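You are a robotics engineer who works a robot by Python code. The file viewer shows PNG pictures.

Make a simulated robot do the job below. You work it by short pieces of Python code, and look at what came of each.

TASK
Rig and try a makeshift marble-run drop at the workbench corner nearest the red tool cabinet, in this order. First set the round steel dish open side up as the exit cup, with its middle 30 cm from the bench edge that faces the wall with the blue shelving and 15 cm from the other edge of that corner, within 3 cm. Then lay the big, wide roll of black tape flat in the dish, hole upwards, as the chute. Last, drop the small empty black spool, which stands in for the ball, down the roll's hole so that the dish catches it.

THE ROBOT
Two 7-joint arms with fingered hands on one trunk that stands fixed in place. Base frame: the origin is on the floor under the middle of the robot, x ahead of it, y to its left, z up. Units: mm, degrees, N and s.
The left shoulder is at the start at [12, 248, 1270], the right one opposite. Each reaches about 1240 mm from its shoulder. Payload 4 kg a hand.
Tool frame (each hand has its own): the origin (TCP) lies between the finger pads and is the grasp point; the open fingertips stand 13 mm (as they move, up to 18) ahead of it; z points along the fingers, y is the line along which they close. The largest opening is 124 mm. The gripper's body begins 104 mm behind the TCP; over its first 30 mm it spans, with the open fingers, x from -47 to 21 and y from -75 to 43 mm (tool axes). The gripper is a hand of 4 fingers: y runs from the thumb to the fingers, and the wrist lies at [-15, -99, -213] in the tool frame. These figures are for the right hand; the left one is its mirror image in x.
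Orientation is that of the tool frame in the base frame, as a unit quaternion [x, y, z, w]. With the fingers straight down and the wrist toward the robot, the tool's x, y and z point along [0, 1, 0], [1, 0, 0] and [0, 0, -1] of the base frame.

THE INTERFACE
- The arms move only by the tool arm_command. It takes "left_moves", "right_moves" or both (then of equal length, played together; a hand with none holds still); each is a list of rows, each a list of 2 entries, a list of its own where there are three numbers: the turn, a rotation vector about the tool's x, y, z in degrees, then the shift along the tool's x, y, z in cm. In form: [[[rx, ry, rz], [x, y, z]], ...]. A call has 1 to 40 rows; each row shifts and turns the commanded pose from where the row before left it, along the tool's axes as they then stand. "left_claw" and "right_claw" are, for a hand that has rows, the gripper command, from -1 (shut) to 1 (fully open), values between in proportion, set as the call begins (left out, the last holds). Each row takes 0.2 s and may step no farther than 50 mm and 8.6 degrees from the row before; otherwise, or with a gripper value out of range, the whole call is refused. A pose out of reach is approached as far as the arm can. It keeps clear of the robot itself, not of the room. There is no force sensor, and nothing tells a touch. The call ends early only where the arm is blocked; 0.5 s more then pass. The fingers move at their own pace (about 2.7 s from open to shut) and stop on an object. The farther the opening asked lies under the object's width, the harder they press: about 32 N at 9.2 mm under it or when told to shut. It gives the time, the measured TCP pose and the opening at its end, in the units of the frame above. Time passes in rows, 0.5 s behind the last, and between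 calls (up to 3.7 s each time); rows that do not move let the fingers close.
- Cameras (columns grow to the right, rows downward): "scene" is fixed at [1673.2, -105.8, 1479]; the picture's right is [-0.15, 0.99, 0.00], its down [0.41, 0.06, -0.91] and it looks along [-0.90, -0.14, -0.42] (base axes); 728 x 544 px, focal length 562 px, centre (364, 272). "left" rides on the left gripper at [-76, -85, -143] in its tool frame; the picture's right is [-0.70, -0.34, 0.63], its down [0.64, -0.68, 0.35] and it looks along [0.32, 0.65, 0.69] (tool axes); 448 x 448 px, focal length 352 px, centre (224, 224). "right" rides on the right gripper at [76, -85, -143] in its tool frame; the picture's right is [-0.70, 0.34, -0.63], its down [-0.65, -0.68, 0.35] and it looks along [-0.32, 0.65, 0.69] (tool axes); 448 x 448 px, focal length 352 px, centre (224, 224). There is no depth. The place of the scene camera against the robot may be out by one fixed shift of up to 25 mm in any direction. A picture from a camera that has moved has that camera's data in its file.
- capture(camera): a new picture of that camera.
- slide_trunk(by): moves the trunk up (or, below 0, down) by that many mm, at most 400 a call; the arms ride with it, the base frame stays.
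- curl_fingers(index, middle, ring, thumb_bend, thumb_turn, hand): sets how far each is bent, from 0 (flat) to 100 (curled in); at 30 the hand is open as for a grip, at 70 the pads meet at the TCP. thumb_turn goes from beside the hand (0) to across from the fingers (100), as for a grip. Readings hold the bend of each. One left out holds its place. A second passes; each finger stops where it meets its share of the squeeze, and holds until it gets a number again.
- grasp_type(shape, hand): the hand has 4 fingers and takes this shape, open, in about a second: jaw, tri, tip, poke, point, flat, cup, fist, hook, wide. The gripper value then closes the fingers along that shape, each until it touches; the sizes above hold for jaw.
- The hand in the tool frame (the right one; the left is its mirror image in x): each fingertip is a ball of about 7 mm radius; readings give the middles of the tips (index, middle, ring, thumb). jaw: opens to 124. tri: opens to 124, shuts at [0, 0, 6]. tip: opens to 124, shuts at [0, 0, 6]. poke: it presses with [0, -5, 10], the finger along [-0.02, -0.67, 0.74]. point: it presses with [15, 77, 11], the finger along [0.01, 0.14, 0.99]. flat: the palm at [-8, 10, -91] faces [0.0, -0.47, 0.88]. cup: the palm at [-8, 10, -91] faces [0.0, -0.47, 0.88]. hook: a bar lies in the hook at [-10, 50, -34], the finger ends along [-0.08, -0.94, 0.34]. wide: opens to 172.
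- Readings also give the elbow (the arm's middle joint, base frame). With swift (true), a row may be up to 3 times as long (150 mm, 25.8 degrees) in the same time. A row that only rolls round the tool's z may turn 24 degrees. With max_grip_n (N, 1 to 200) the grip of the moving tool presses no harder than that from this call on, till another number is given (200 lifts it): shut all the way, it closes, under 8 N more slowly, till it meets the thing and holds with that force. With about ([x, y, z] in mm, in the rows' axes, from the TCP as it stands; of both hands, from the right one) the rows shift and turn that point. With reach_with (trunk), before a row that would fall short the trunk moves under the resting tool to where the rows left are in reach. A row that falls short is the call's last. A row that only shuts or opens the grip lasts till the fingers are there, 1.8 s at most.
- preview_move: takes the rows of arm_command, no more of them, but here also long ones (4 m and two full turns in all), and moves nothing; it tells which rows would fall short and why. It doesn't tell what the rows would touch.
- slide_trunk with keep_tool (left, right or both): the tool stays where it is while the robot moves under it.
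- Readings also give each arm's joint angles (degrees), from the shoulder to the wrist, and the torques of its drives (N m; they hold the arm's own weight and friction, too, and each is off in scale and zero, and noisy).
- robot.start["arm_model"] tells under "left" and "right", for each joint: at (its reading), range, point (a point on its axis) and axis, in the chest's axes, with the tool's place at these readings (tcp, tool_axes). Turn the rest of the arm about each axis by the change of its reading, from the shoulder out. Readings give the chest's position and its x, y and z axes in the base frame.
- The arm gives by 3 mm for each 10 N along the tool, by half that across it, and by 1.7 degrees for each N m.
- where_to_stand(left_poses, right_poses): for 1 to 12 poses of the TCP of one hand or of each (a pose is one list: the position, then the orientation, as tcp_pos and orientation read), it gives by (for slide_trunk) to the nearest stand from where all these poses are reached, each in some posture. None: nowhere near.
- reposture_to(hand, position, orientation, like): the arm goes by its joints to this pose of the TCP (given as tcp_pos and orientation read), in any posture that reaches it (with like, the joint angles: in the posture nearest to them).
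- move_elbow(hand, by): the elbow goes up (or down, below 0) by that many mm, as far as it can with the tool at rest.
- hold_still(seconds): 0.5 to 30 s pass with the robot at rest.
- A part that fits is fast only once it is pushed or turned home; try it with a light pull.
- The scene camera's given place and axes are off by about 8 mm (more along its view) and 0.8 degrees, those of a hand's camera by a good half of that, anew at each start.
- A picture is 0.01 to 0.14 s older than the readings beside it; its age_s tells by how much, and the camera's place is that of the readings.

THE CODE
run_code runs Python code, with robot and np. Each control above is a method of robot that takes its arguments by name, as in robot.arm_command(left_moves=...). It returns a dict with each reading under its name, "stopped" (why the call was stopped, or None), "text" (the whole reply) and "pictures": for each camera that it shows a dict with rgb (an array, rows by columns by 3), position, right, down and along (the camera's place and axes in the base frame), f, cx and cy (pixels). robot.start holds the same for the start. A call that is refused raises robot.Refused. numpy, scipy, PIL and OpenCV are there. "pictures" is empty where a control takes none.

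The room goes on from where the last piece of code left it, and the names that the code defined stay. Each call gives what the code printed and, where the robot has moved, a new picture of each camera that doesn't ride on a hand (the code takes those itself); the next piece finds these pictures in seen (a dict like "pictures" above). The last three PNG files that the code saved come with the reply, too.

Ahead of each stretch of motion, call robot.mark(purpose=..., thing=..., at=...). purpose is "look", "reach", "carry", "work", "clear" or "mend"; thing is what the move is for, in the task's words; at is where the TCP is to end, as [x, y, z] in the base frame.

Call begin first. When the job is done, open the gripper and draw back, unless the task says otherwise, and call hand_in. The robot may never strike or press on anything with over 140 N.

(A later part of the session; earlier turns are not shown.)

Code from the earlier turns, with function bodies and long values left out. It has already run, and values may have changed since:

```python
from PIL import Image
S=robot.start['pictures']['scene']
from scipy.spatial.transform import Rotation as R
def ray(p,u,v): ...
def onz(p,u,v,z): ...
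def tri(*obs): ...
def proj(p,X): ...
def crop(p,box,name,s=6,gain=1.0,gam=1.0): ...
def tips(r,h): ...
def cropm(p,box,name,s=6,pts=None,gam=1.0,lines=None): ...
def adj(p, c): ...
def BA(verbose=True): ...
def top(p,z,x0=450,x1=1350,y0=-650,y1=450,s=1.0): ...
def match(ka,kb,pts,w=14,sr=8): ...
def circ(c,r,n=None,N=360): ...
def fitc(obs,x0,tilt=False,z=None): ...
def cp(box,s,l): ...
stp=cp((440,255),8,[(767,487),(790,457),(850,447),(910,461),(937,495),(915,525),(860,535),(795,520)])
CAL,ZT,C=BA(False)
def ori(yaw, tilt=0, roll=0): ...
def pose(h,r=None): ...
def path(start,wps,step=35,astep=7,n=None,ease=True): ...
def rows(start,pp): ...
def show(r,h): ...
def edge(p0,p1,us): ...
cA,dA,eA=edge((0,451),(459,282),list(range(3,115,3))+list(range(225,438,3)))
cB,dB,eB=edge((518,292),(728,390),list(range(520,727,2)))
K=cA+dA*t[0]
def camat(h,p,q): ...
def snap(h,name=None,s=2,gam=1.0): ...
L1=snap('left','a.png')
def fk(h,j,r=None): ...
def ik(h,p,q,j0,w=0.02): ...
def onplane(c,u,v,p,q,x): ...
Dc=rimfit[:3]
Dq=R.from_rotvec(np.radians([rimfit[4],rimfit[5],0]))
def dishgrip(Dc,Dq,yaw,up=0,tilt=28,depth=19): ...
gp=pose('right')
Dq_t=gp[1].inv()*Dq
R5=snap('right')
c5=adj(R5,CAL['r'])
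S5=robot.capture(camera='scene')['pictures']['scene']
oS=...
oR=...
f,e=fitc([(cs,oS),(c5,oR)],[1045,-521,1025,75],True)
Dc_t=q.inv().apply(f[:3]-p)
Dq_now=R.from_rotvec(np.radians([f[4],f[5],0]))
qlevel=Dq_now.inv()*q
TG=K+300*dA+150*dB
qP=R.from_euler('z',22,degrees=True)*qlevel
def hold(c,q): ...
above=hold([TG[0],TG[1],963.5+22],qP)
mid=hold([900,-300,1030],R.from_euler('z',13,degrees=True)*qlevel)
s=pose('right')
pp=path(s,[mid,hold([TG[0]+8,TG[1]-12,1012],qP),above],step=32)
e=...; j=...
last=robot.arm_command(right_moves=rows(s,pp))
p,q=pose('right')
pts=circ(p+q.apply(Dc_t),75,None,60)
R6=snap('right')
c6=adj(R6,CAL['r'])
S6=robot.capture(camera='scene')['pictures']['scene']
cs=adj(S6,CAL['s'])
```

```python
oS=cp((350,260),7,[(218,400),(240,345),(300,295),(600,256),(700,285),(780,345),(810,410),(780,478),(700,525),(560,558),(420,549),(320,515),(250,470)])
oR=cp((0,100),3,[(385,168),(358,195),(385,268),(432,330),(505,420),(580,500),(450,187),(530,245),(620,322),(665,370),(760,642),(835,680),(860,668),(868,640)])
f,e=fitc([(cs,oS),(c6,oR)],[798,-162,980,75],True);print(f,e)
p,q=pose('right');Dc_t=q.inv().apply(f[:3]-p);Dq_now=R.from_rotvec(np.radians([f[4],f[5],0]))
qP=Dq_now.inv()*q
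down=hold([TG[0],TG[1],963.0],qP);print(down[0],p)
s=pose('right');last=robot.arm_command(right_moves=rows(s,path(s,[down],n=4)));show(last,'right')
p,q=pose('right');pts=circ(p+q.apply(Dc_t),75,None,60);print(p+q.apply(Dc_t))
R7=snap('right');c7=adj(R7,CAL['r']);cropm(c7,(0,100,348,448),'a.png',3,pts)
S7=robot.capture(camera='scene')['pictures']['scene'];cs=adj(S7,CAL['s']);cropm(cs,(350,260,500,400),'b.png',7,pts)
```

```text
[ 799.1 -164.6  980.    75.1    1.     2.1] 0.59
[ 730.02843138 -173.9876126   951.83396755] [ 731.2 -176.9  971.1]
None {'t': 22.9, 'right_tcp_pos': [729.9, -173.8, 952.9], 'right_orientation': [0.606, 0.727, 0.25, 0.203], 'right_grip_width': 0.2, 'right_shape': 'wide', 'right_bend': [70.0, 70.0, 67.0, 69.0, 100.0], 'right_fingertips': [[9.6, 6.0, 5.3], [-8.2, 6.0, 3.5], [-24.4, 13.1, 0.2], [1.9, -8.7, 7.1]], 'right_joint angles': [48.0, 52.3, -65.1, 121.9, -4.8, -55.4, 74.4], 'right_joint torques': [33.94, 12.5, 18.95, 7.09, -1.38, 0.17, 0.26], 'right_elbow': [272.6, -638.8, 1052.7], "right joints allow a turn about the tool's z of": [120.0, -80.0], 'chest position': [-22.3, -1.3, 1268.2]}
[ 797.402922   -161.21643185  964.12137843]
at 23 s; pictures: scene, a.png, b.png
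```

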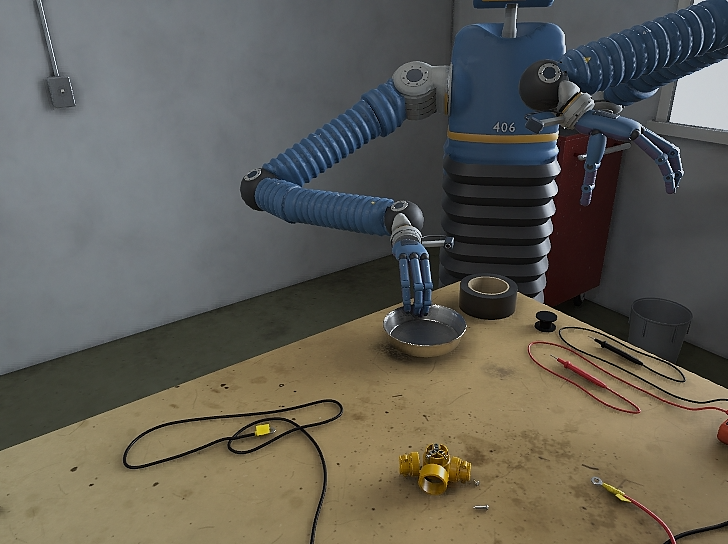

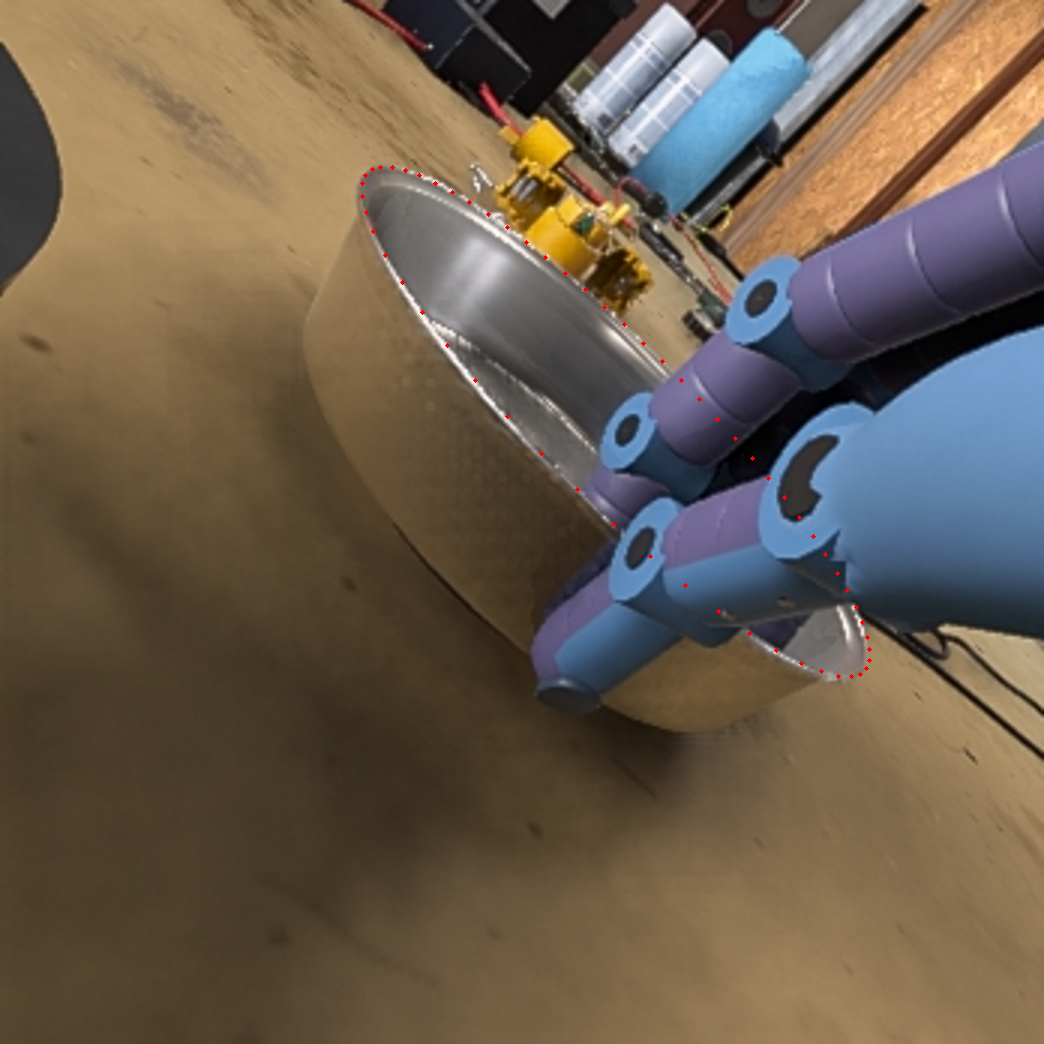

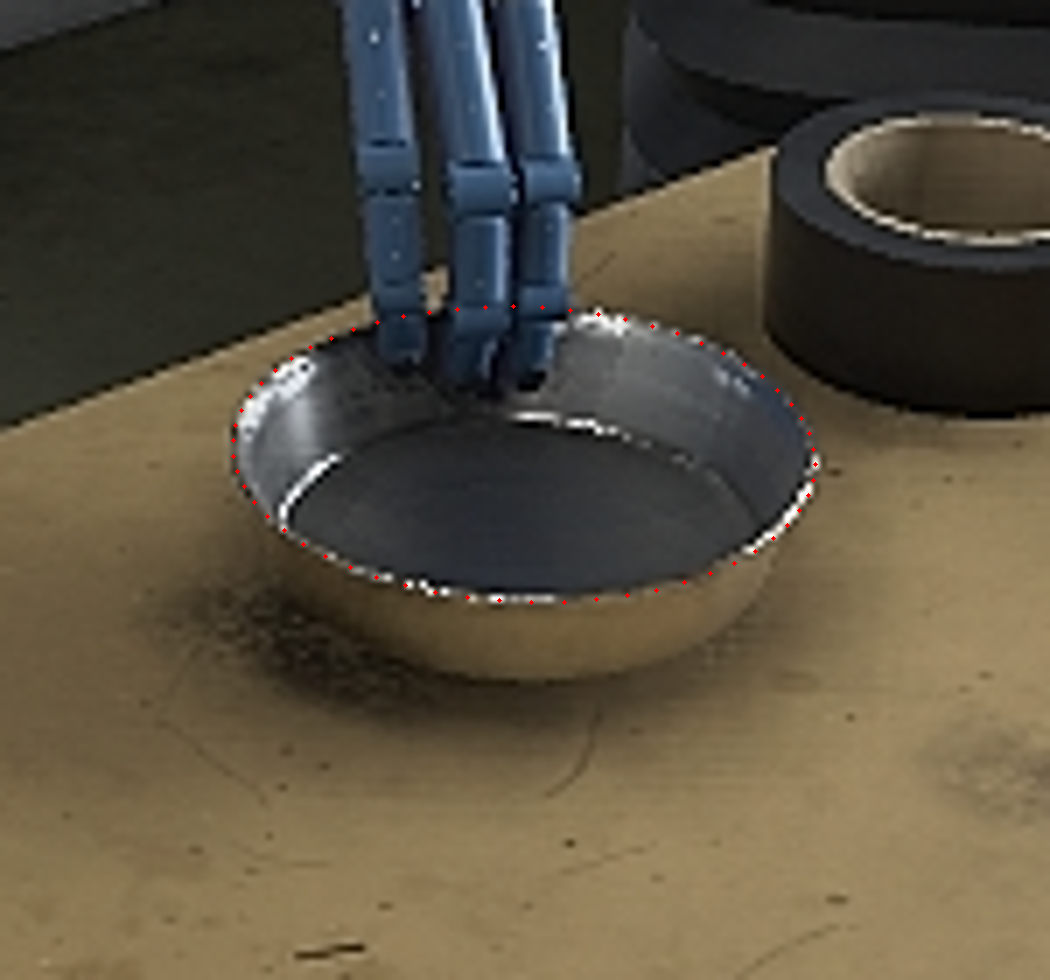

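```python
s=pose('right');last=robot.arm_command(right_moves=rows(s,path(s,[(s[0]+[0,0,-3.5],s[1])],n=1)));show(last,'right')
R8=snap('right')
d=np.abs(R8['rgb'].astype(int)-R7['rgb']).clip(0,60)*4
Image.fromarray(d.astype('uint8')).resize((896,896)).save('a.png')
```

```text
None {'t': 23.4, 'right_tcp_pos': [729.0, -174.8, 950.8], 'right_orientation': [0.606, 0.727, 0.251, 0.204], 'right_grip_width': 0.1, 'right_shape': 'wide', 'right_bend': [70.0, 70.0, 67.0, 69.0, 100.0], 'right_fingertips': [[9.6, 6.0, 5.3], [-8.2, 6.0, 3.5], [-24.4, 13.1, 0.2], [1.9, -8.7, 7.1]], 'right_joint angles': [47.6, 52.3, -65.1, 121.9, -5.3, -55.2, 74.5], 'right_joint torques': [32.02, 12.32, 17.49, 5.25, -0.96, 0.07, 0.24], 'right_elbow': [272.9, -640.6, 1045.4], "right joints allow a turn about the tool's z of": [120.0, -80.0], 'chest position': [-22.4, -1.3, 1268.3]}
at 23 s; pictures: scene, a.png
```

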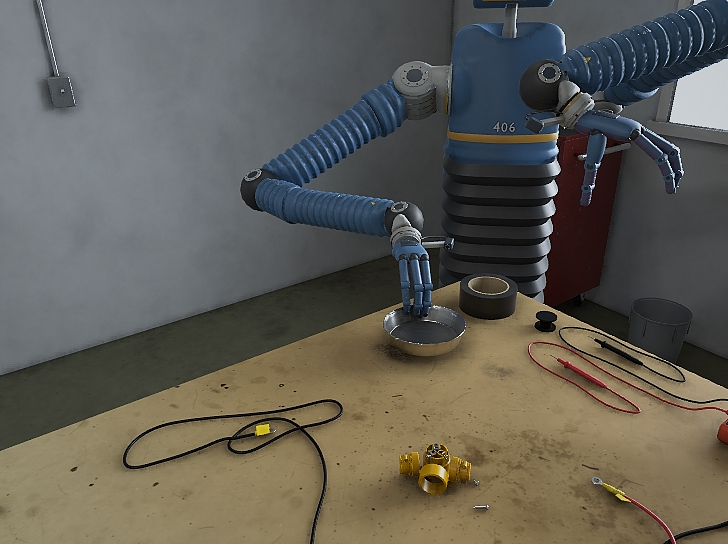

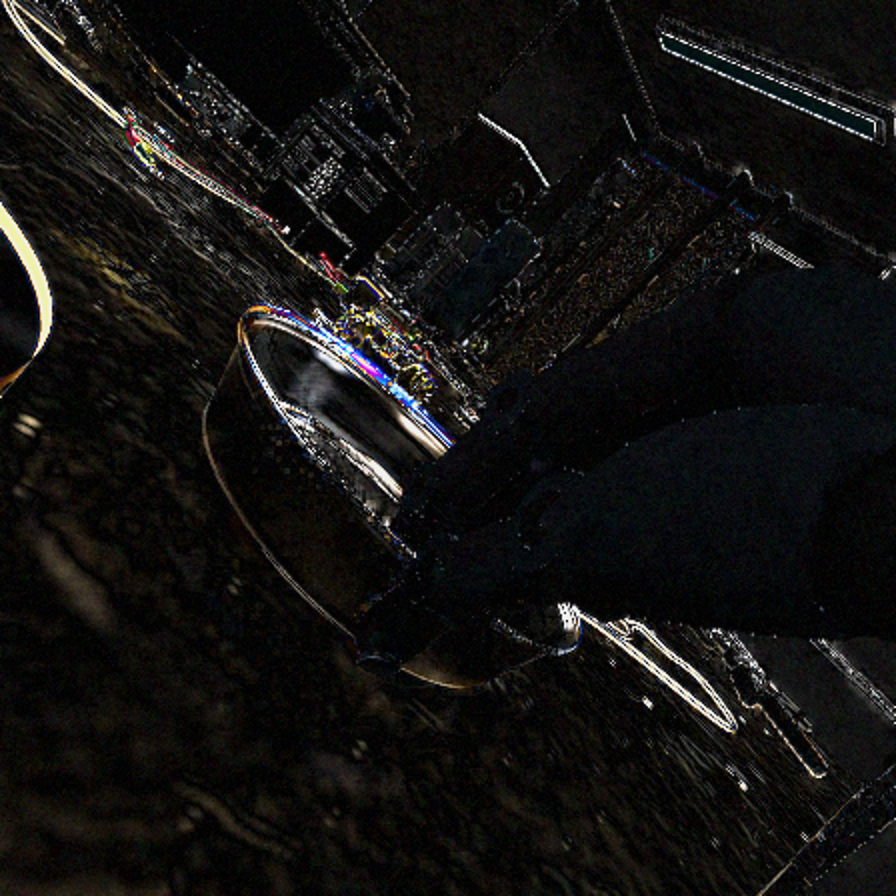

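```python
s=pose('right');fw=s[1].apply([0,1,0]);fw[2]=0;fw/=np.linalg.norm(fw)
up=(s[0]+np.array([0,0,48])-fw*13,s[1])
Tc=np.array([633.5,-43.3,968.4]);qT=ori(15,1)
hov=(np.array([633,-43.5,1012.]),qT)
pp2=path(up,[([690,-130,1035],ori(13,22)),([642,-56,1032],ori(15,5)),hov],n=11)
print(robot.preview_move(right_moves=rows(s,path(s,[up],n=3)+pp2+[(hov[0]-[0,0,50],qT)]))['text'])
robot.mark(purpose='clear',thing='round steel dish',at=up[0].round().tolist())
last=robot.arm_command(right_moves=[[[0,0,0],[0,0,0]]]+rows(s,path(s,[up],n=3)),right_claw=-0.79);show(last,'right')
S9=robot.capture(camera='scene')['pictures']['scene'];R9=snap('right')
cropm(adj(S9,CAL['s']),(350,260,500,400),'b.png',7,circ([TG[0],TG[1],963],75,None,60))
if last['stopped'] is None:
    robot.mark(purpose='reach',thing='big roll of black tape',at=[634,-43,964])
    s=pose('right');last=robot.arm_command(right_moves=rows(s,pp2),right_claw=0.62);show(last,'right')
    R10=snap('right');c10=adj(R10,CAL['r'])
    cropm(c10,(0,0,448,448),'a.png',2,np.vstack([circ(Tc,57.6,None,60),circ(Tc,41.8,None,40),circ([TG[0],TG[1],963],75,None,60)]))
```

```text
every row is in reach
right fingertips at the last pose, as now bent (base frame): [[637.0, -32.0, 954.0], [641.0, -49.0, 955.0], [652.0, -63.0, 959.0], [625.0, -44.0, 952.0]]
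None {'t': 25.5, 'right_tcp_pos': [715.8, -178.3, 995.7], 'right_orientation': [0.606, 0.726, 0.253, 0.204], 'right_grip_width': 18.5, 'right_shape': 'wide', 'right_bend': [64.0, 64.0, 64.0, 64.0, 100.0], 'right_fingertips': [[7.8, 16.4, 5.2], [-9.7, 15.8, 3.5], [-24.6, 16.2, -0.6], [0.3, -17.0, 6.8]], 'right_joint angles': [50.5, 54.0, -64.2, 125.6, -0.9, -58.0, 72.9], 'right_joint torques': [31.42, 12.86, 17.09, 5.19, -0.67, -0.01, 0.22], 'right_elbow': [277.1, -649.6, 1068.0], "right joints allow a turn about the tool's z of": [80.0, -70.0], 'chest position': [-22.5, -3.2, 1268.2]}
None {'t': 28.8, 'right_tcp_pos': [633.6, -41.4, 1013.0], 'right_orientation': [0.611, 0.792, 0.005, 0.004], 'right_grip_width': 138.7, 'right_shape': 'wide', 'right_bend': [26.0, 27.0, 26.0, 38.0, 97.0], 'right_fingertips': [[7.8, 77.1, -0.4], [-8.9, 76.8, 1.4], [-24.4, 76.9, -3.7], [-0.4, -76.9, -3.0]], 'right_joint angles': [67.2, 36.9, -68.6, 122.1, 43.4, -87.9, 61.2], 'right_joint torques': [38.14, 2.16, 16.67, 1.45, -0.57, 0.05, 0.05], 'right_elbow': [418.1, -533.5, 1108.9], "right joints allow a turn about the tool's z of": [100.0, -230.0], 'chest position': [-22.3, -0.1, 1268.0]}
at 29 s; pictures: scene, b.png, a.png
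```

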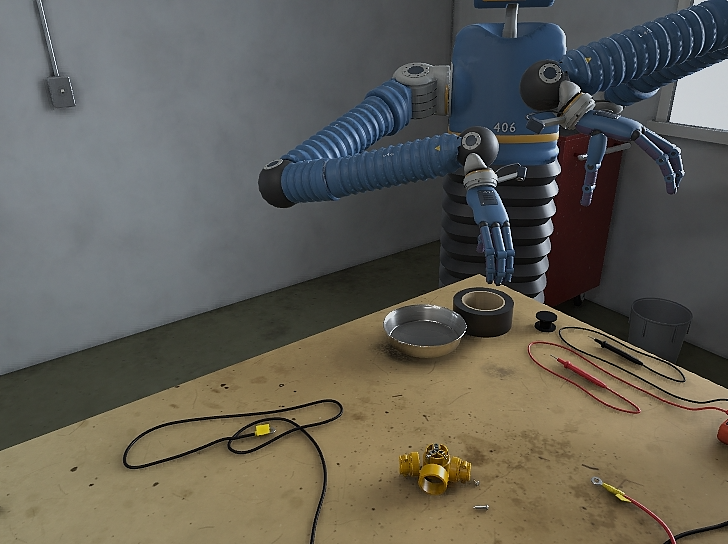

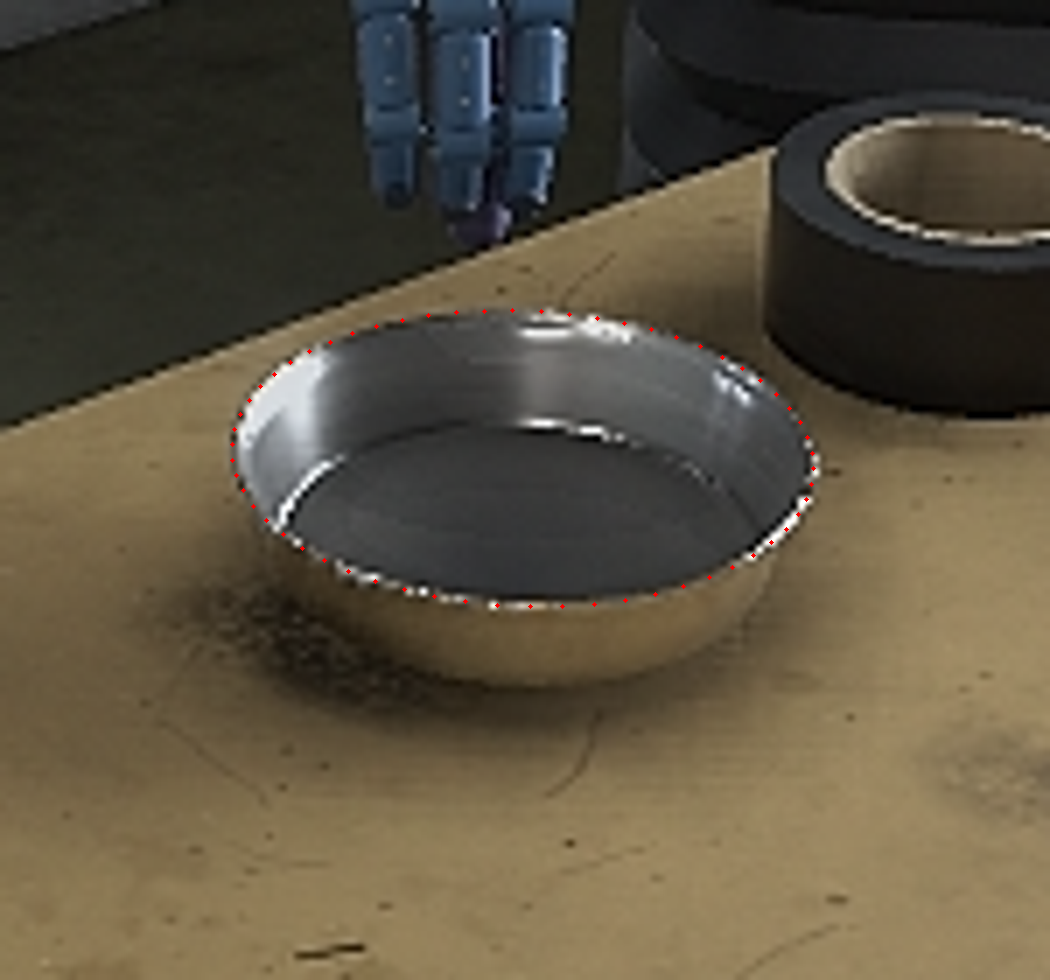

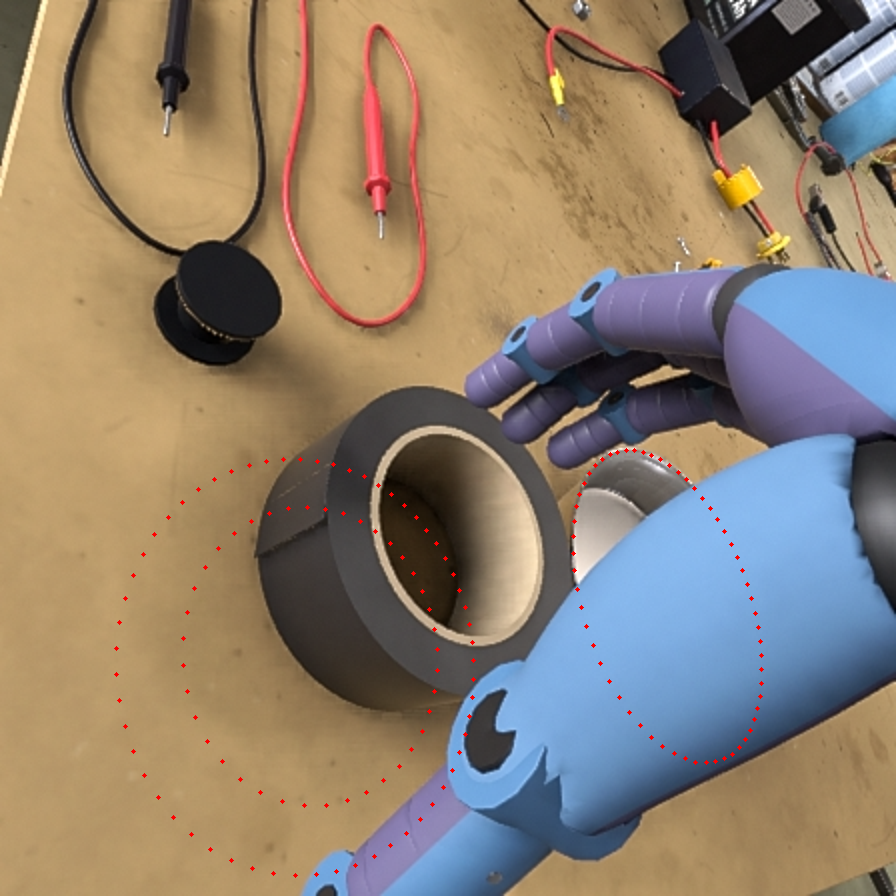

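```python
S10=robot.capture(camera='scene')['pictures']['scene'];cs=adj(S10,CAL['s'])
R11=snap('right');c11=adj(R11,CAL['r'])
print('change since last picture',np.abs(R11['rgb'].astype(int)-R10['rgb']).mean())
cropm(cs,(370,250,570,370),'a.png',7,np.vstack([circ([TG[0],TG[1],963],75,None,60),circ([705.5,65,944.5],20.3,None,20)]),0.7)
cropm(c11,(60,100,360,370),'b.png',4,np.vstack([circ([705.5,65,944.5],20.3,None,20),circ([705.5,65,922],20.3,None,20)]),0.7)
d=np.abs(S10['rgb'].astype(int)-S['rgb']).clip(0,60)*4
Image.fromarray(d.astype('uint8')).resize((1092,816)).save('c.png')
# lowest the planned path brought the thumb
print([(a[0].round().tolist(),(a[0]+a[1].apply([0,-77,-3])).round().tolist()) for a in pp2])
```

```text
change since last picture 3.904461296237245
[([714.0, -172.0, 1005.0], [651.0, -184.0, 963.0]), ([708.0, -162.0, 1018.0], [643.0, -175.0, 979.0]), ([702.0, -151.0, 1028.0], [634.0, -165.0, 994.0]), ([695.0, -138.0, 1034.0], [625.0, -154.0, 1005.0]), ([687.0, -125.0, 1035.0], [616.0, -141.0, 1011.0]), ([677.0, -108.0, 1035.0], [604.0, -126.0, 1015.0]), ([665.0, -90.0, 1034.0], [592.0, -109.0, 1020.0]), ([654.0, -73.0, 1033.0], [580.0, -92.0, 1024.0]), ([644.0, -58.0, 1032.0], [569.0, -78.0, 1028.0]), ([636.0, -48.0, 1022.0], [562.0, -68.0, 1022.0]), ([633.0, -43.0, 1012.0], [559.0, -63.0, 1014.0])]
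at 29 s; pictures: a.png, b.png, c.png
```

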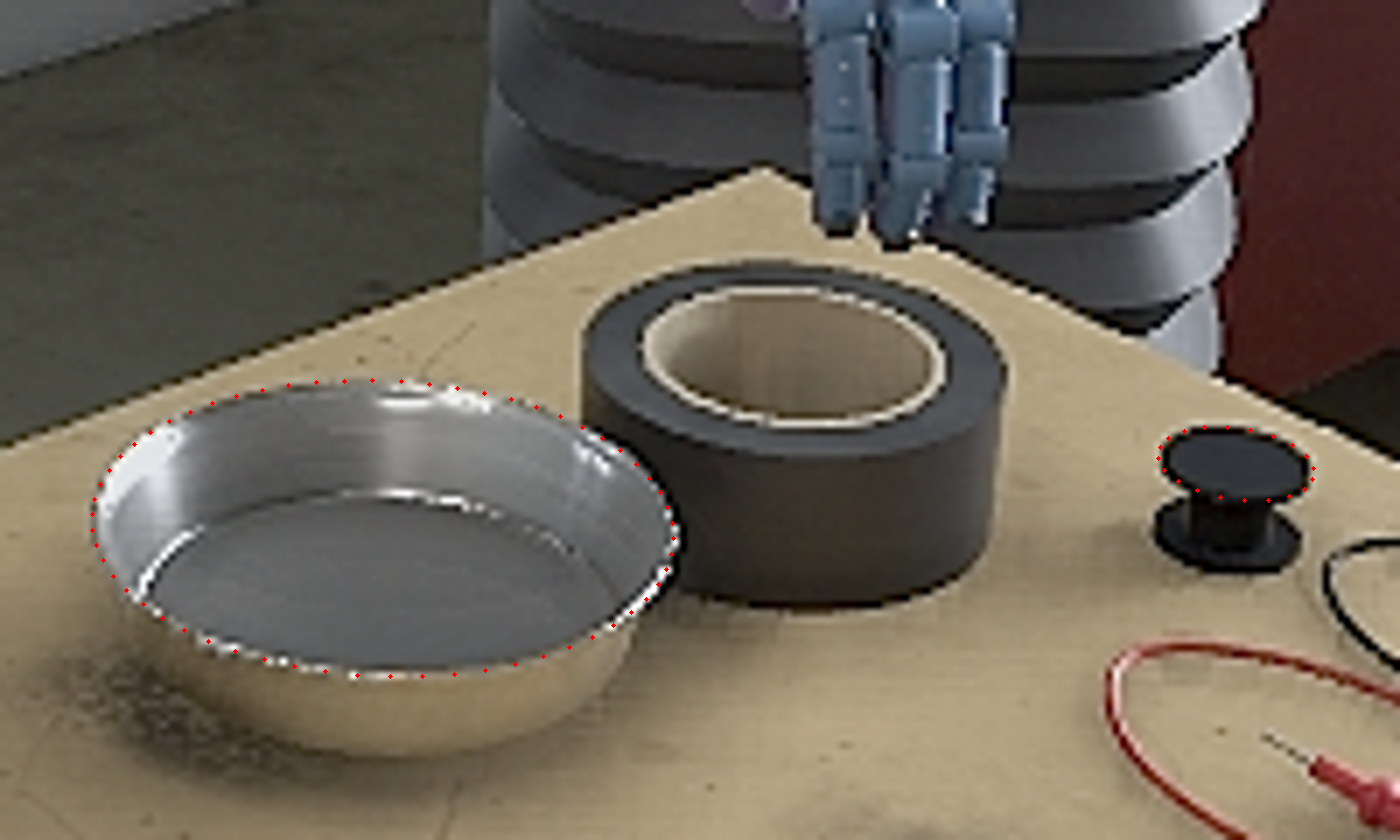

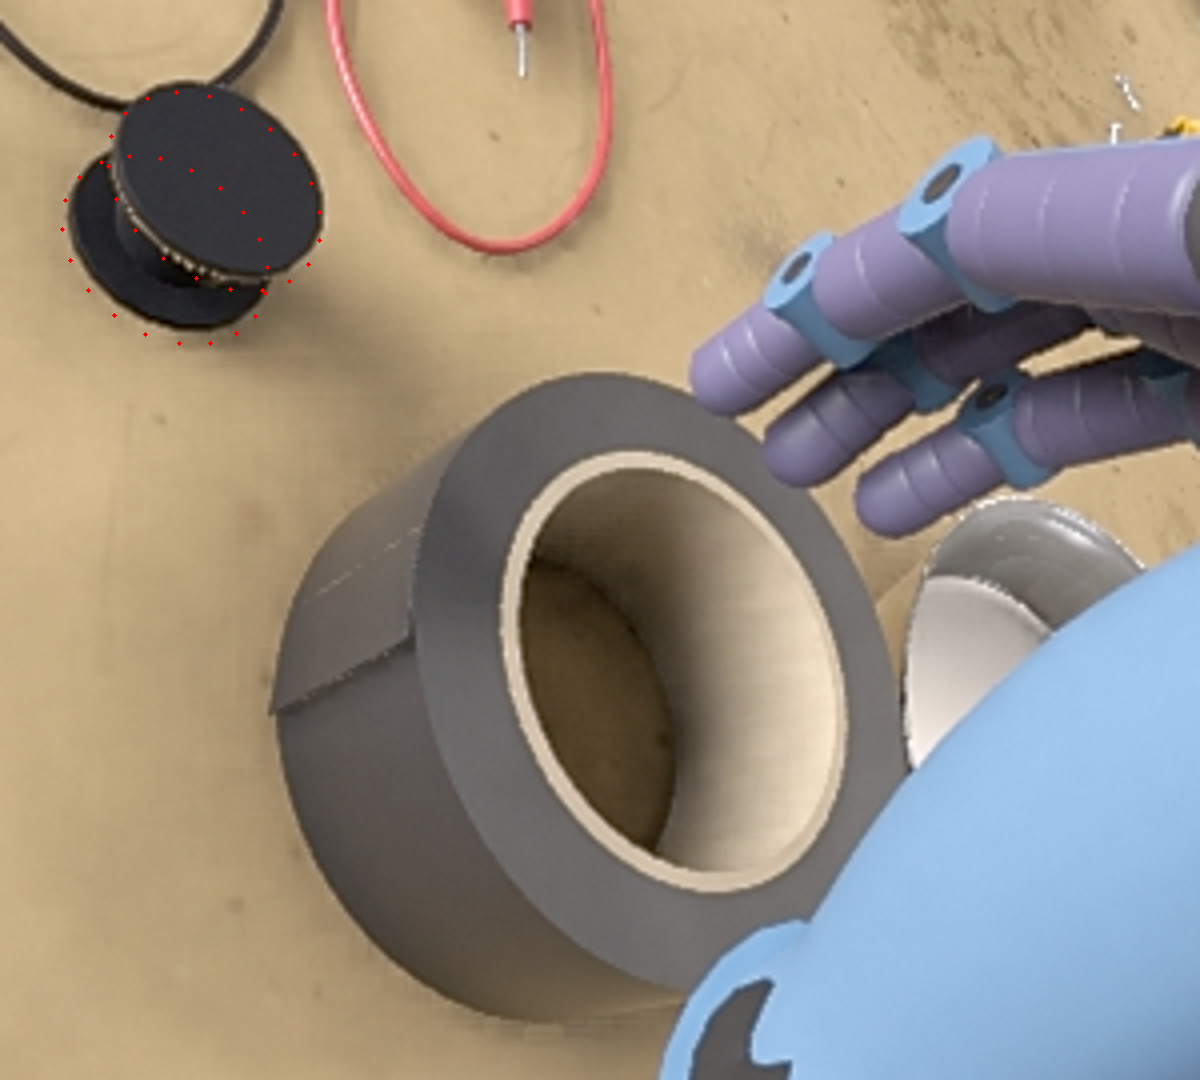

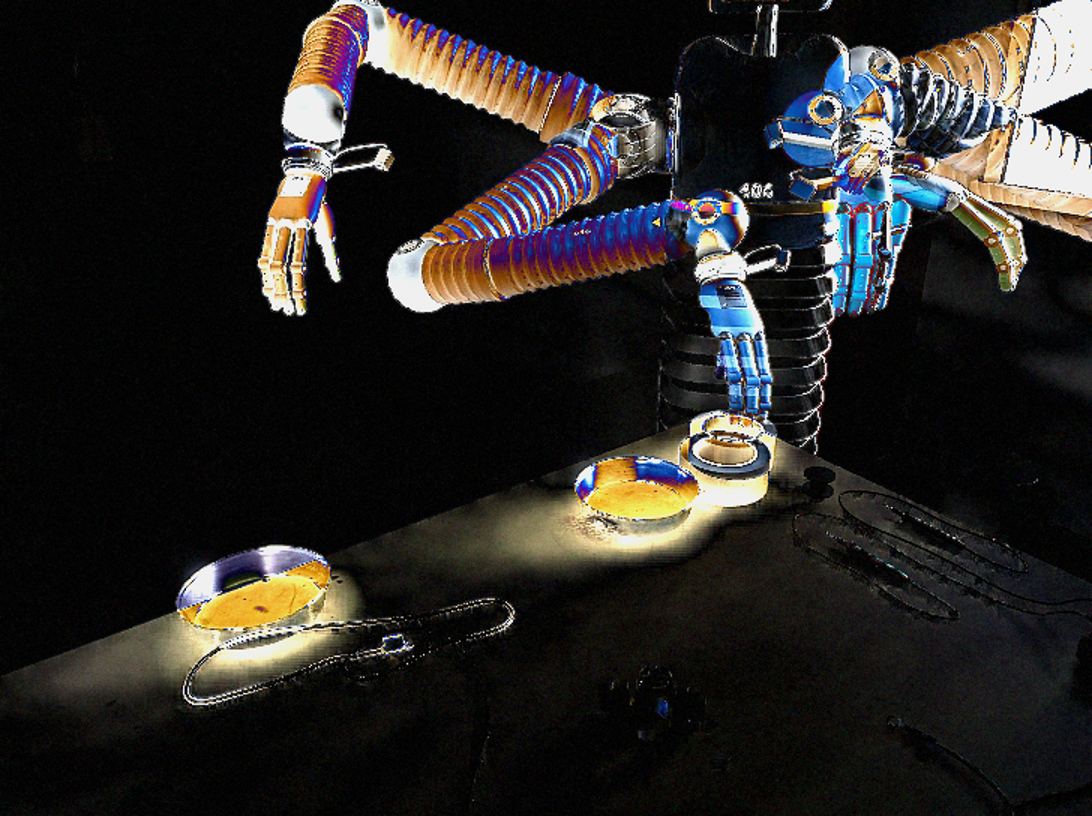

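```python
ttS=cp((370,250),7,[(582,345),(620,298),(700,268),(780,260),(880,274),(970,318),(1007,375),(975,422),(900,450),(810,458),(700,442),(620,405)])
tiS=cp((370,250),7,[(642,352),(680,305),(780,284),(880,302),(947,365),(905,412),(810,428),(700,408)])
tbS=cp((370,250),7,[(700,596),(810,610),(900,600),(960,575),(988,545)])
ttR=cp((60,100),4,[(600,372),(520,392),(460,455),(420,560),(415,680),(445,780),(510,880),(600,955),(680,987),(690,396),(830,520),(880,620),(902,720)])
tiR=cp((60,100),4,[(630,450),(555,480),(510,560),(500,640),(525,740),(590,830),(660,880),(730,892),(800,868),(840,790),(845,700),(810,595),(750,510),(690,464)])
tbR=cp((60,100),4,[(330,540),(290,610),(277,720),(305,840),(370,940),(460,1003),(540,1022)])
print(fitc([(cs,ttS),(c11,ttR)],[698,-56,968,57.5]),fitc([(cs,tiS),(c11,tiR)],[698,-56,968,42]),fitc([(cs,tbS),(c11,tbR)],[698,-56,921,57.5]))
print('right only',fitc([(c11,ttR)],[698,-56,968,57.5],z=968.4),fitc([(c11,tbR)],[698,-56,921,57.5],z=ZT))
print('scene only',fitc([(cs,ttS)],[698,-56,968,57.5],z=968.4),fitc([(cs,tbS)],[698,-56,921,57.5],z=ZT))
spR=cp((60,100),4,[(185,82),(130,108),(113,165),(140,225),(200,266),(260,276),(310,250),(323,200),(295,138),(240,95)])
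print('spool',fitc([(c11,spR),(C['S'],stp)],[705,65,945,20]))
print('corner',onz(cs,370+765/7,250+166/7,ZT),K)
print('dish',fitc([(cs,cp((370,250),7,[(93,520),(130,450),(230,398),(370,378),(500,395),(610,445),(680,535),(640,612),(520,662),(390,678),(260,655),(150,610)]))],[797,-161,963,75],z=963))
```

```text
(array([704.6, -54. , 969.1,  57.6,   0. ,   0. ]), 0.66) (array([704.5, -54.1, 969.2,  41.3,   0. ,   0. ]), 0.63) (array([703.6, -53.7, 921.7,  56.8,   0. ,   0. ]), 0.23)
right only (array([705.3, -54.1, 968.4,  57.8,   0. ,   0. ]), 0.77) (array([704.2, -53.9, 921.1,  57. ,   0. ,   0. ]), 0.19)
scene only (array([703.3, -55.2, 968.4,  57.2,   0. ,   0. ]), 0.26) (array([700.4, -56.1, 921.1,  59.4,   0. ,   0. ]), 0.04)
spool (array([707.2,  66.3, 945.2,  20.2,   0. ,   0. ]), 0.62)
corner [480.59923231 -57.04063383 921.0879944 ] [478.78005605 -54.38810738]
dish (array([ 797.3, -160.7,  963. ,   75.3,    0. ,    0. ]), 0.28)
at 29 s; pictures: none, as the robot has not moved
```

```python
Tc=np.array([704.5,-54,969.0]);qT=ori(22,1)
gT=(np.array([704.5,-54,964.]),qT)
s=pose('right');pp=path(s,[([698,-53,1002],qT),([704.5,-54,985],qT),gT],n=7)
print([(a[0].round().tolist()) for a in pp])
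robot.mark(purpose='reach',thing='big roll of black tape',at=[704,-54,964])
last=robot.arm_command(right_moves=rows(s,pp));show(last,'right');print(tips(last,'right').round(1))
R12=snap('right');c12=adj(R12,CAL['r']);pts=np.vstack([circ(Tc,57.5,None,60),circ(Tc,41.4,None,40)])
cropm(c12,(0,0,448,448),'a.png',2,pts)
S12=robot.capture(camera='scene')['pictures']['scene'];cropm(adj(S12,CAL['s']),(370,250,570,370),'b.png',6,pts,0.7)
```

```text
[[646.0, -44.0, 1013.0], [667.0, -48.0, 1011.0], [684.0, -51.0, 1008.0], [696.0, -53.0, 1003.0], [704.0, -54.0, 991.0], [704.0, -54.0, 973.0], [704.0, -54.0, 964.0]]
None {'t': 30.8, 'right_tcp_pos': [705.7, -55.7, 962.4], 'right_orientation': [0.559, 0.829, 0.007, 0.008], 'right_grip_width': 138.7, 'right_shape': 'wide', 'right_bend': [26.0, 27.0, 26.0, 38.0, 97.0], 'right_fingertips': [[7.8, 77.1, -0.4], [-8.9, 76.8, 1.4], [-24.4, 76.9, -3.7], [-0.4, -76.9, -3.0]], 'right_joint angles': [64.9, 37.3, -69.4, 112.0, 44.3, -75.4, 48.0], 'right_joint torques': [40.19, 3.98, 18.17, 3.34, -0.56, 0.01, 0.23], 'right_elbow': [410.0, -534.2, 1096.2], "right joints allow a turn about the tool's z of": [120.0, -210.0], 'chest position': [-21.4, -0.2, 1269.0]}
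[[774.2 -19.6 964.3]
 [780.2 -35.2 962.6]
 [786.  -49.5 967.8]
 [634.5 -84.9 963.8]]
at 31 s; pictures: scene, a.png, b.png
```

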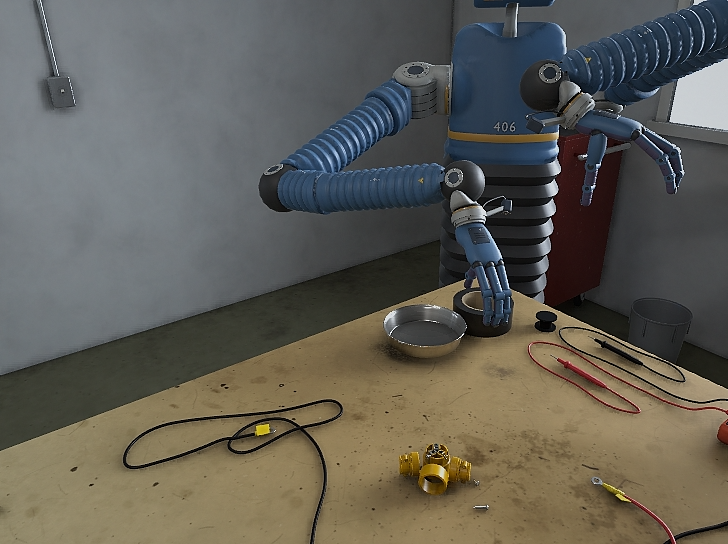

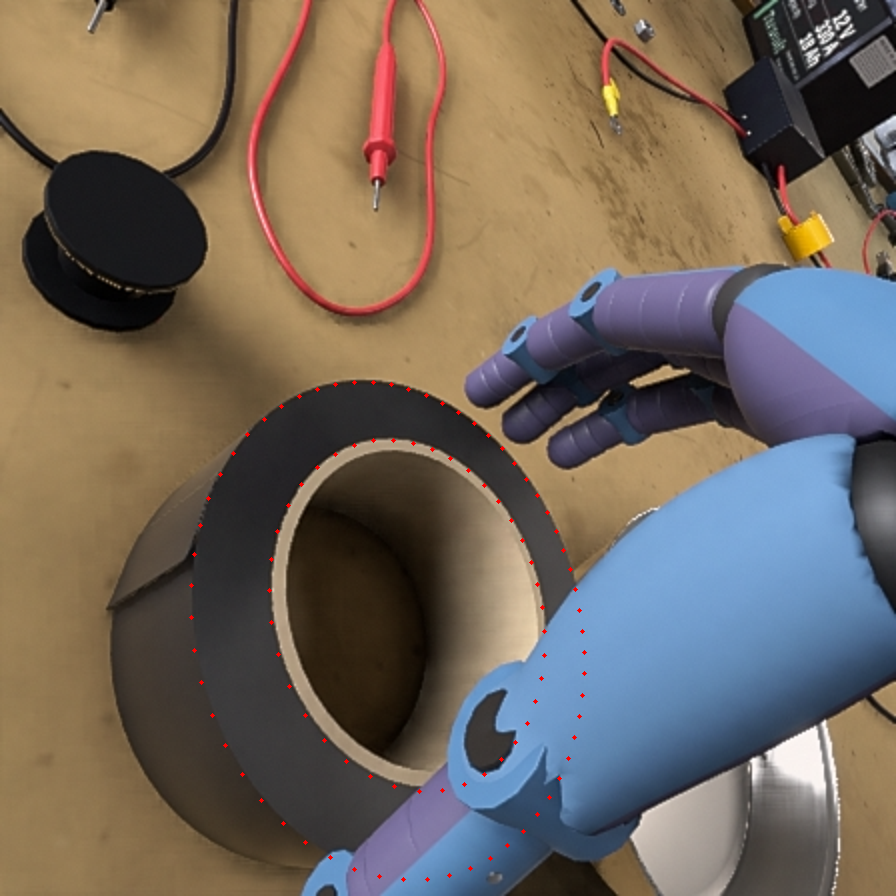

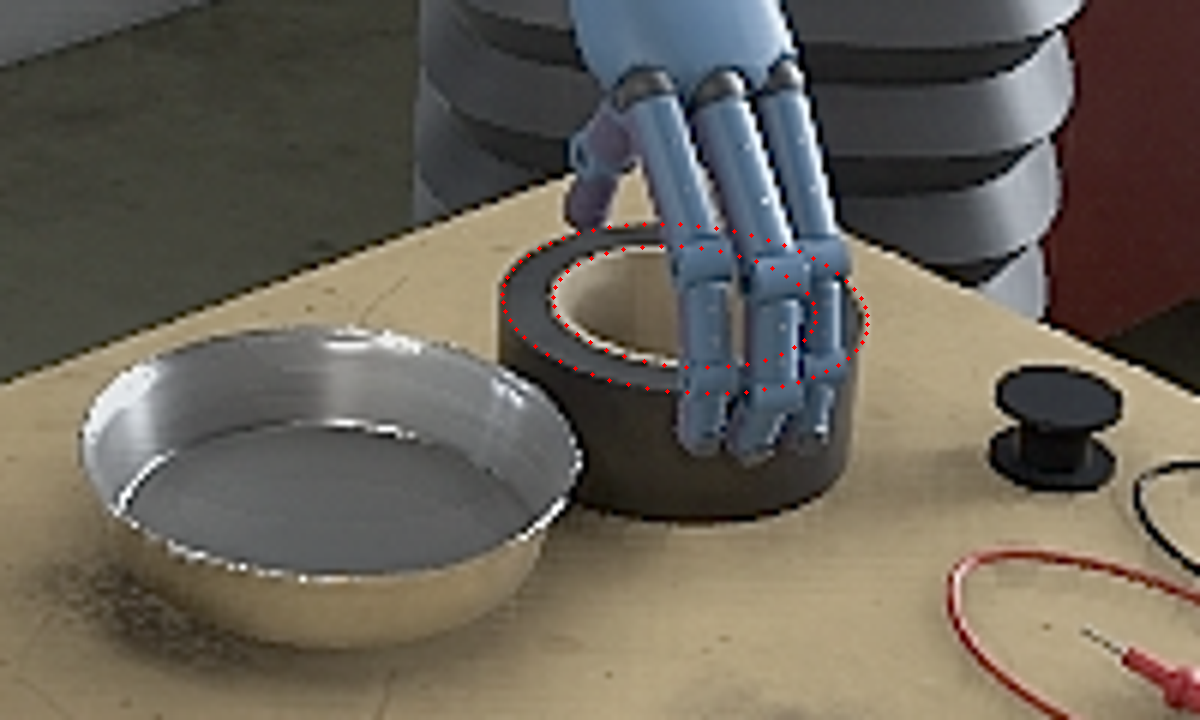

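```python
last=robot.arm_command(right_moves=[[[0,0,0],[0,0,0]]],right_claw=0.14);show(last,'right');print(tips(last,'right').round(1))
R13=snap('right');cropm(adj(R13,CAL['r']),(0,0,448,448),'a.png',2,pts)
gp=pose('right');Tc_t=gp[1].inv().apply(Tc-gp[0]);Tq_t=gp[1].inv()
if 105<last['right_grip_width']<125:
    robot.mark(purpose='carry',thing='big roll of black tape',at=[798,-162,975])
    s=pose('right');last=robot.arm_command(right_moves=rows(s,path(s,[(s[0]+[-2,2,65],s[1])],n=4)));show(last,'right')
    p,q=pose('right');pts2=p+q.apply(Tc_t+Tq_t.apply(np.vstack([circ([0,0,0],57.5,None,60),circ([0,0,0],41.4,None,40),circ([0,0,-48],57.3,None,40)])))
    R14=snap('right');c14=adj(R14,CAL['r']);cropm(c14,(0,120,328,448),'b.png',3,pts2,0.7)
    S14=robot.capture(camera='scene')['pictures']['scene'];cs=adj(S14,CAL['s']);cropm(cs,(420,220,560,340),'c.png',8,pts2,0.7)
```

```text
None {'t': 32.3, 'right_tcp_pos': [705.3, -54.2, 963.1], 'right_orientation': [0.559, 0.829, 0.004, 0.007], 'right_grip_width': 106.8, 'right_shape': 'wide', 'right_bend': [36.0, 36.0, 39.0, 35.0, 99.0], 'right_fingertips': [[9.3, 59.1, 4.8], [-10.6, 60.4, 5.1], [-24.7, 55.8, -0.7], [-1.5, -63.7, 3.4]], 'right_joint angles': [65.0, 37.1, -69.3, 111.8, 44.7, -75.6, 47.9], 'right_joint torques': [38.86, 4.44, 16.7, 2.28, -0.06, -0.03, -0.02], 'right_elbow': [411.0, -536.0, 1098.3], "right joints allow a turn about the tool's z of": [120.0, -210.0], 'chest position': [-21.4, -0.1, 1269.0]}
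[[756.7 -23.4 959.1]
 [765.3 -41.4 958.9]
 [766.3 -56.2 964.8]
 [646.9 -79.5 958.8]]
None {'t': 33.6, 'right_tcp_pos': [702.4, -52.7, 1028.0], 'right_orientation': [0.559, 0.829, 0.006, 0.008], 'right_grip_width': 115.5, 'right_shape': 'wide', 'right_bend': [37.0, 36.0, 40.0, 35.0, 99.0], 'right_fingertips': [[7.9, 58.7, 4.6], [-10.4, 58.8, 4.9], [-26.2, 55.0, 0.5], [-0.9, -63.5, 2.8]], 'right_joint angles': [69.5, 36.9, -67.3, 113.4, 49.2, -79.8, 48.1], 'right_joint torques': [42.91, 2.44, 19.61, 2.04, -0.4, 0.45, 0.09], 'right_elbow': [424.2, -533.7, 1127.5], "right joints allow a turn about the tool's z of": [110.0, -200.0], 'chest position': [-22.0, -0.2, 1268.0]}
at 34 s; pictures: scene, a.png, b.png, c.png
```

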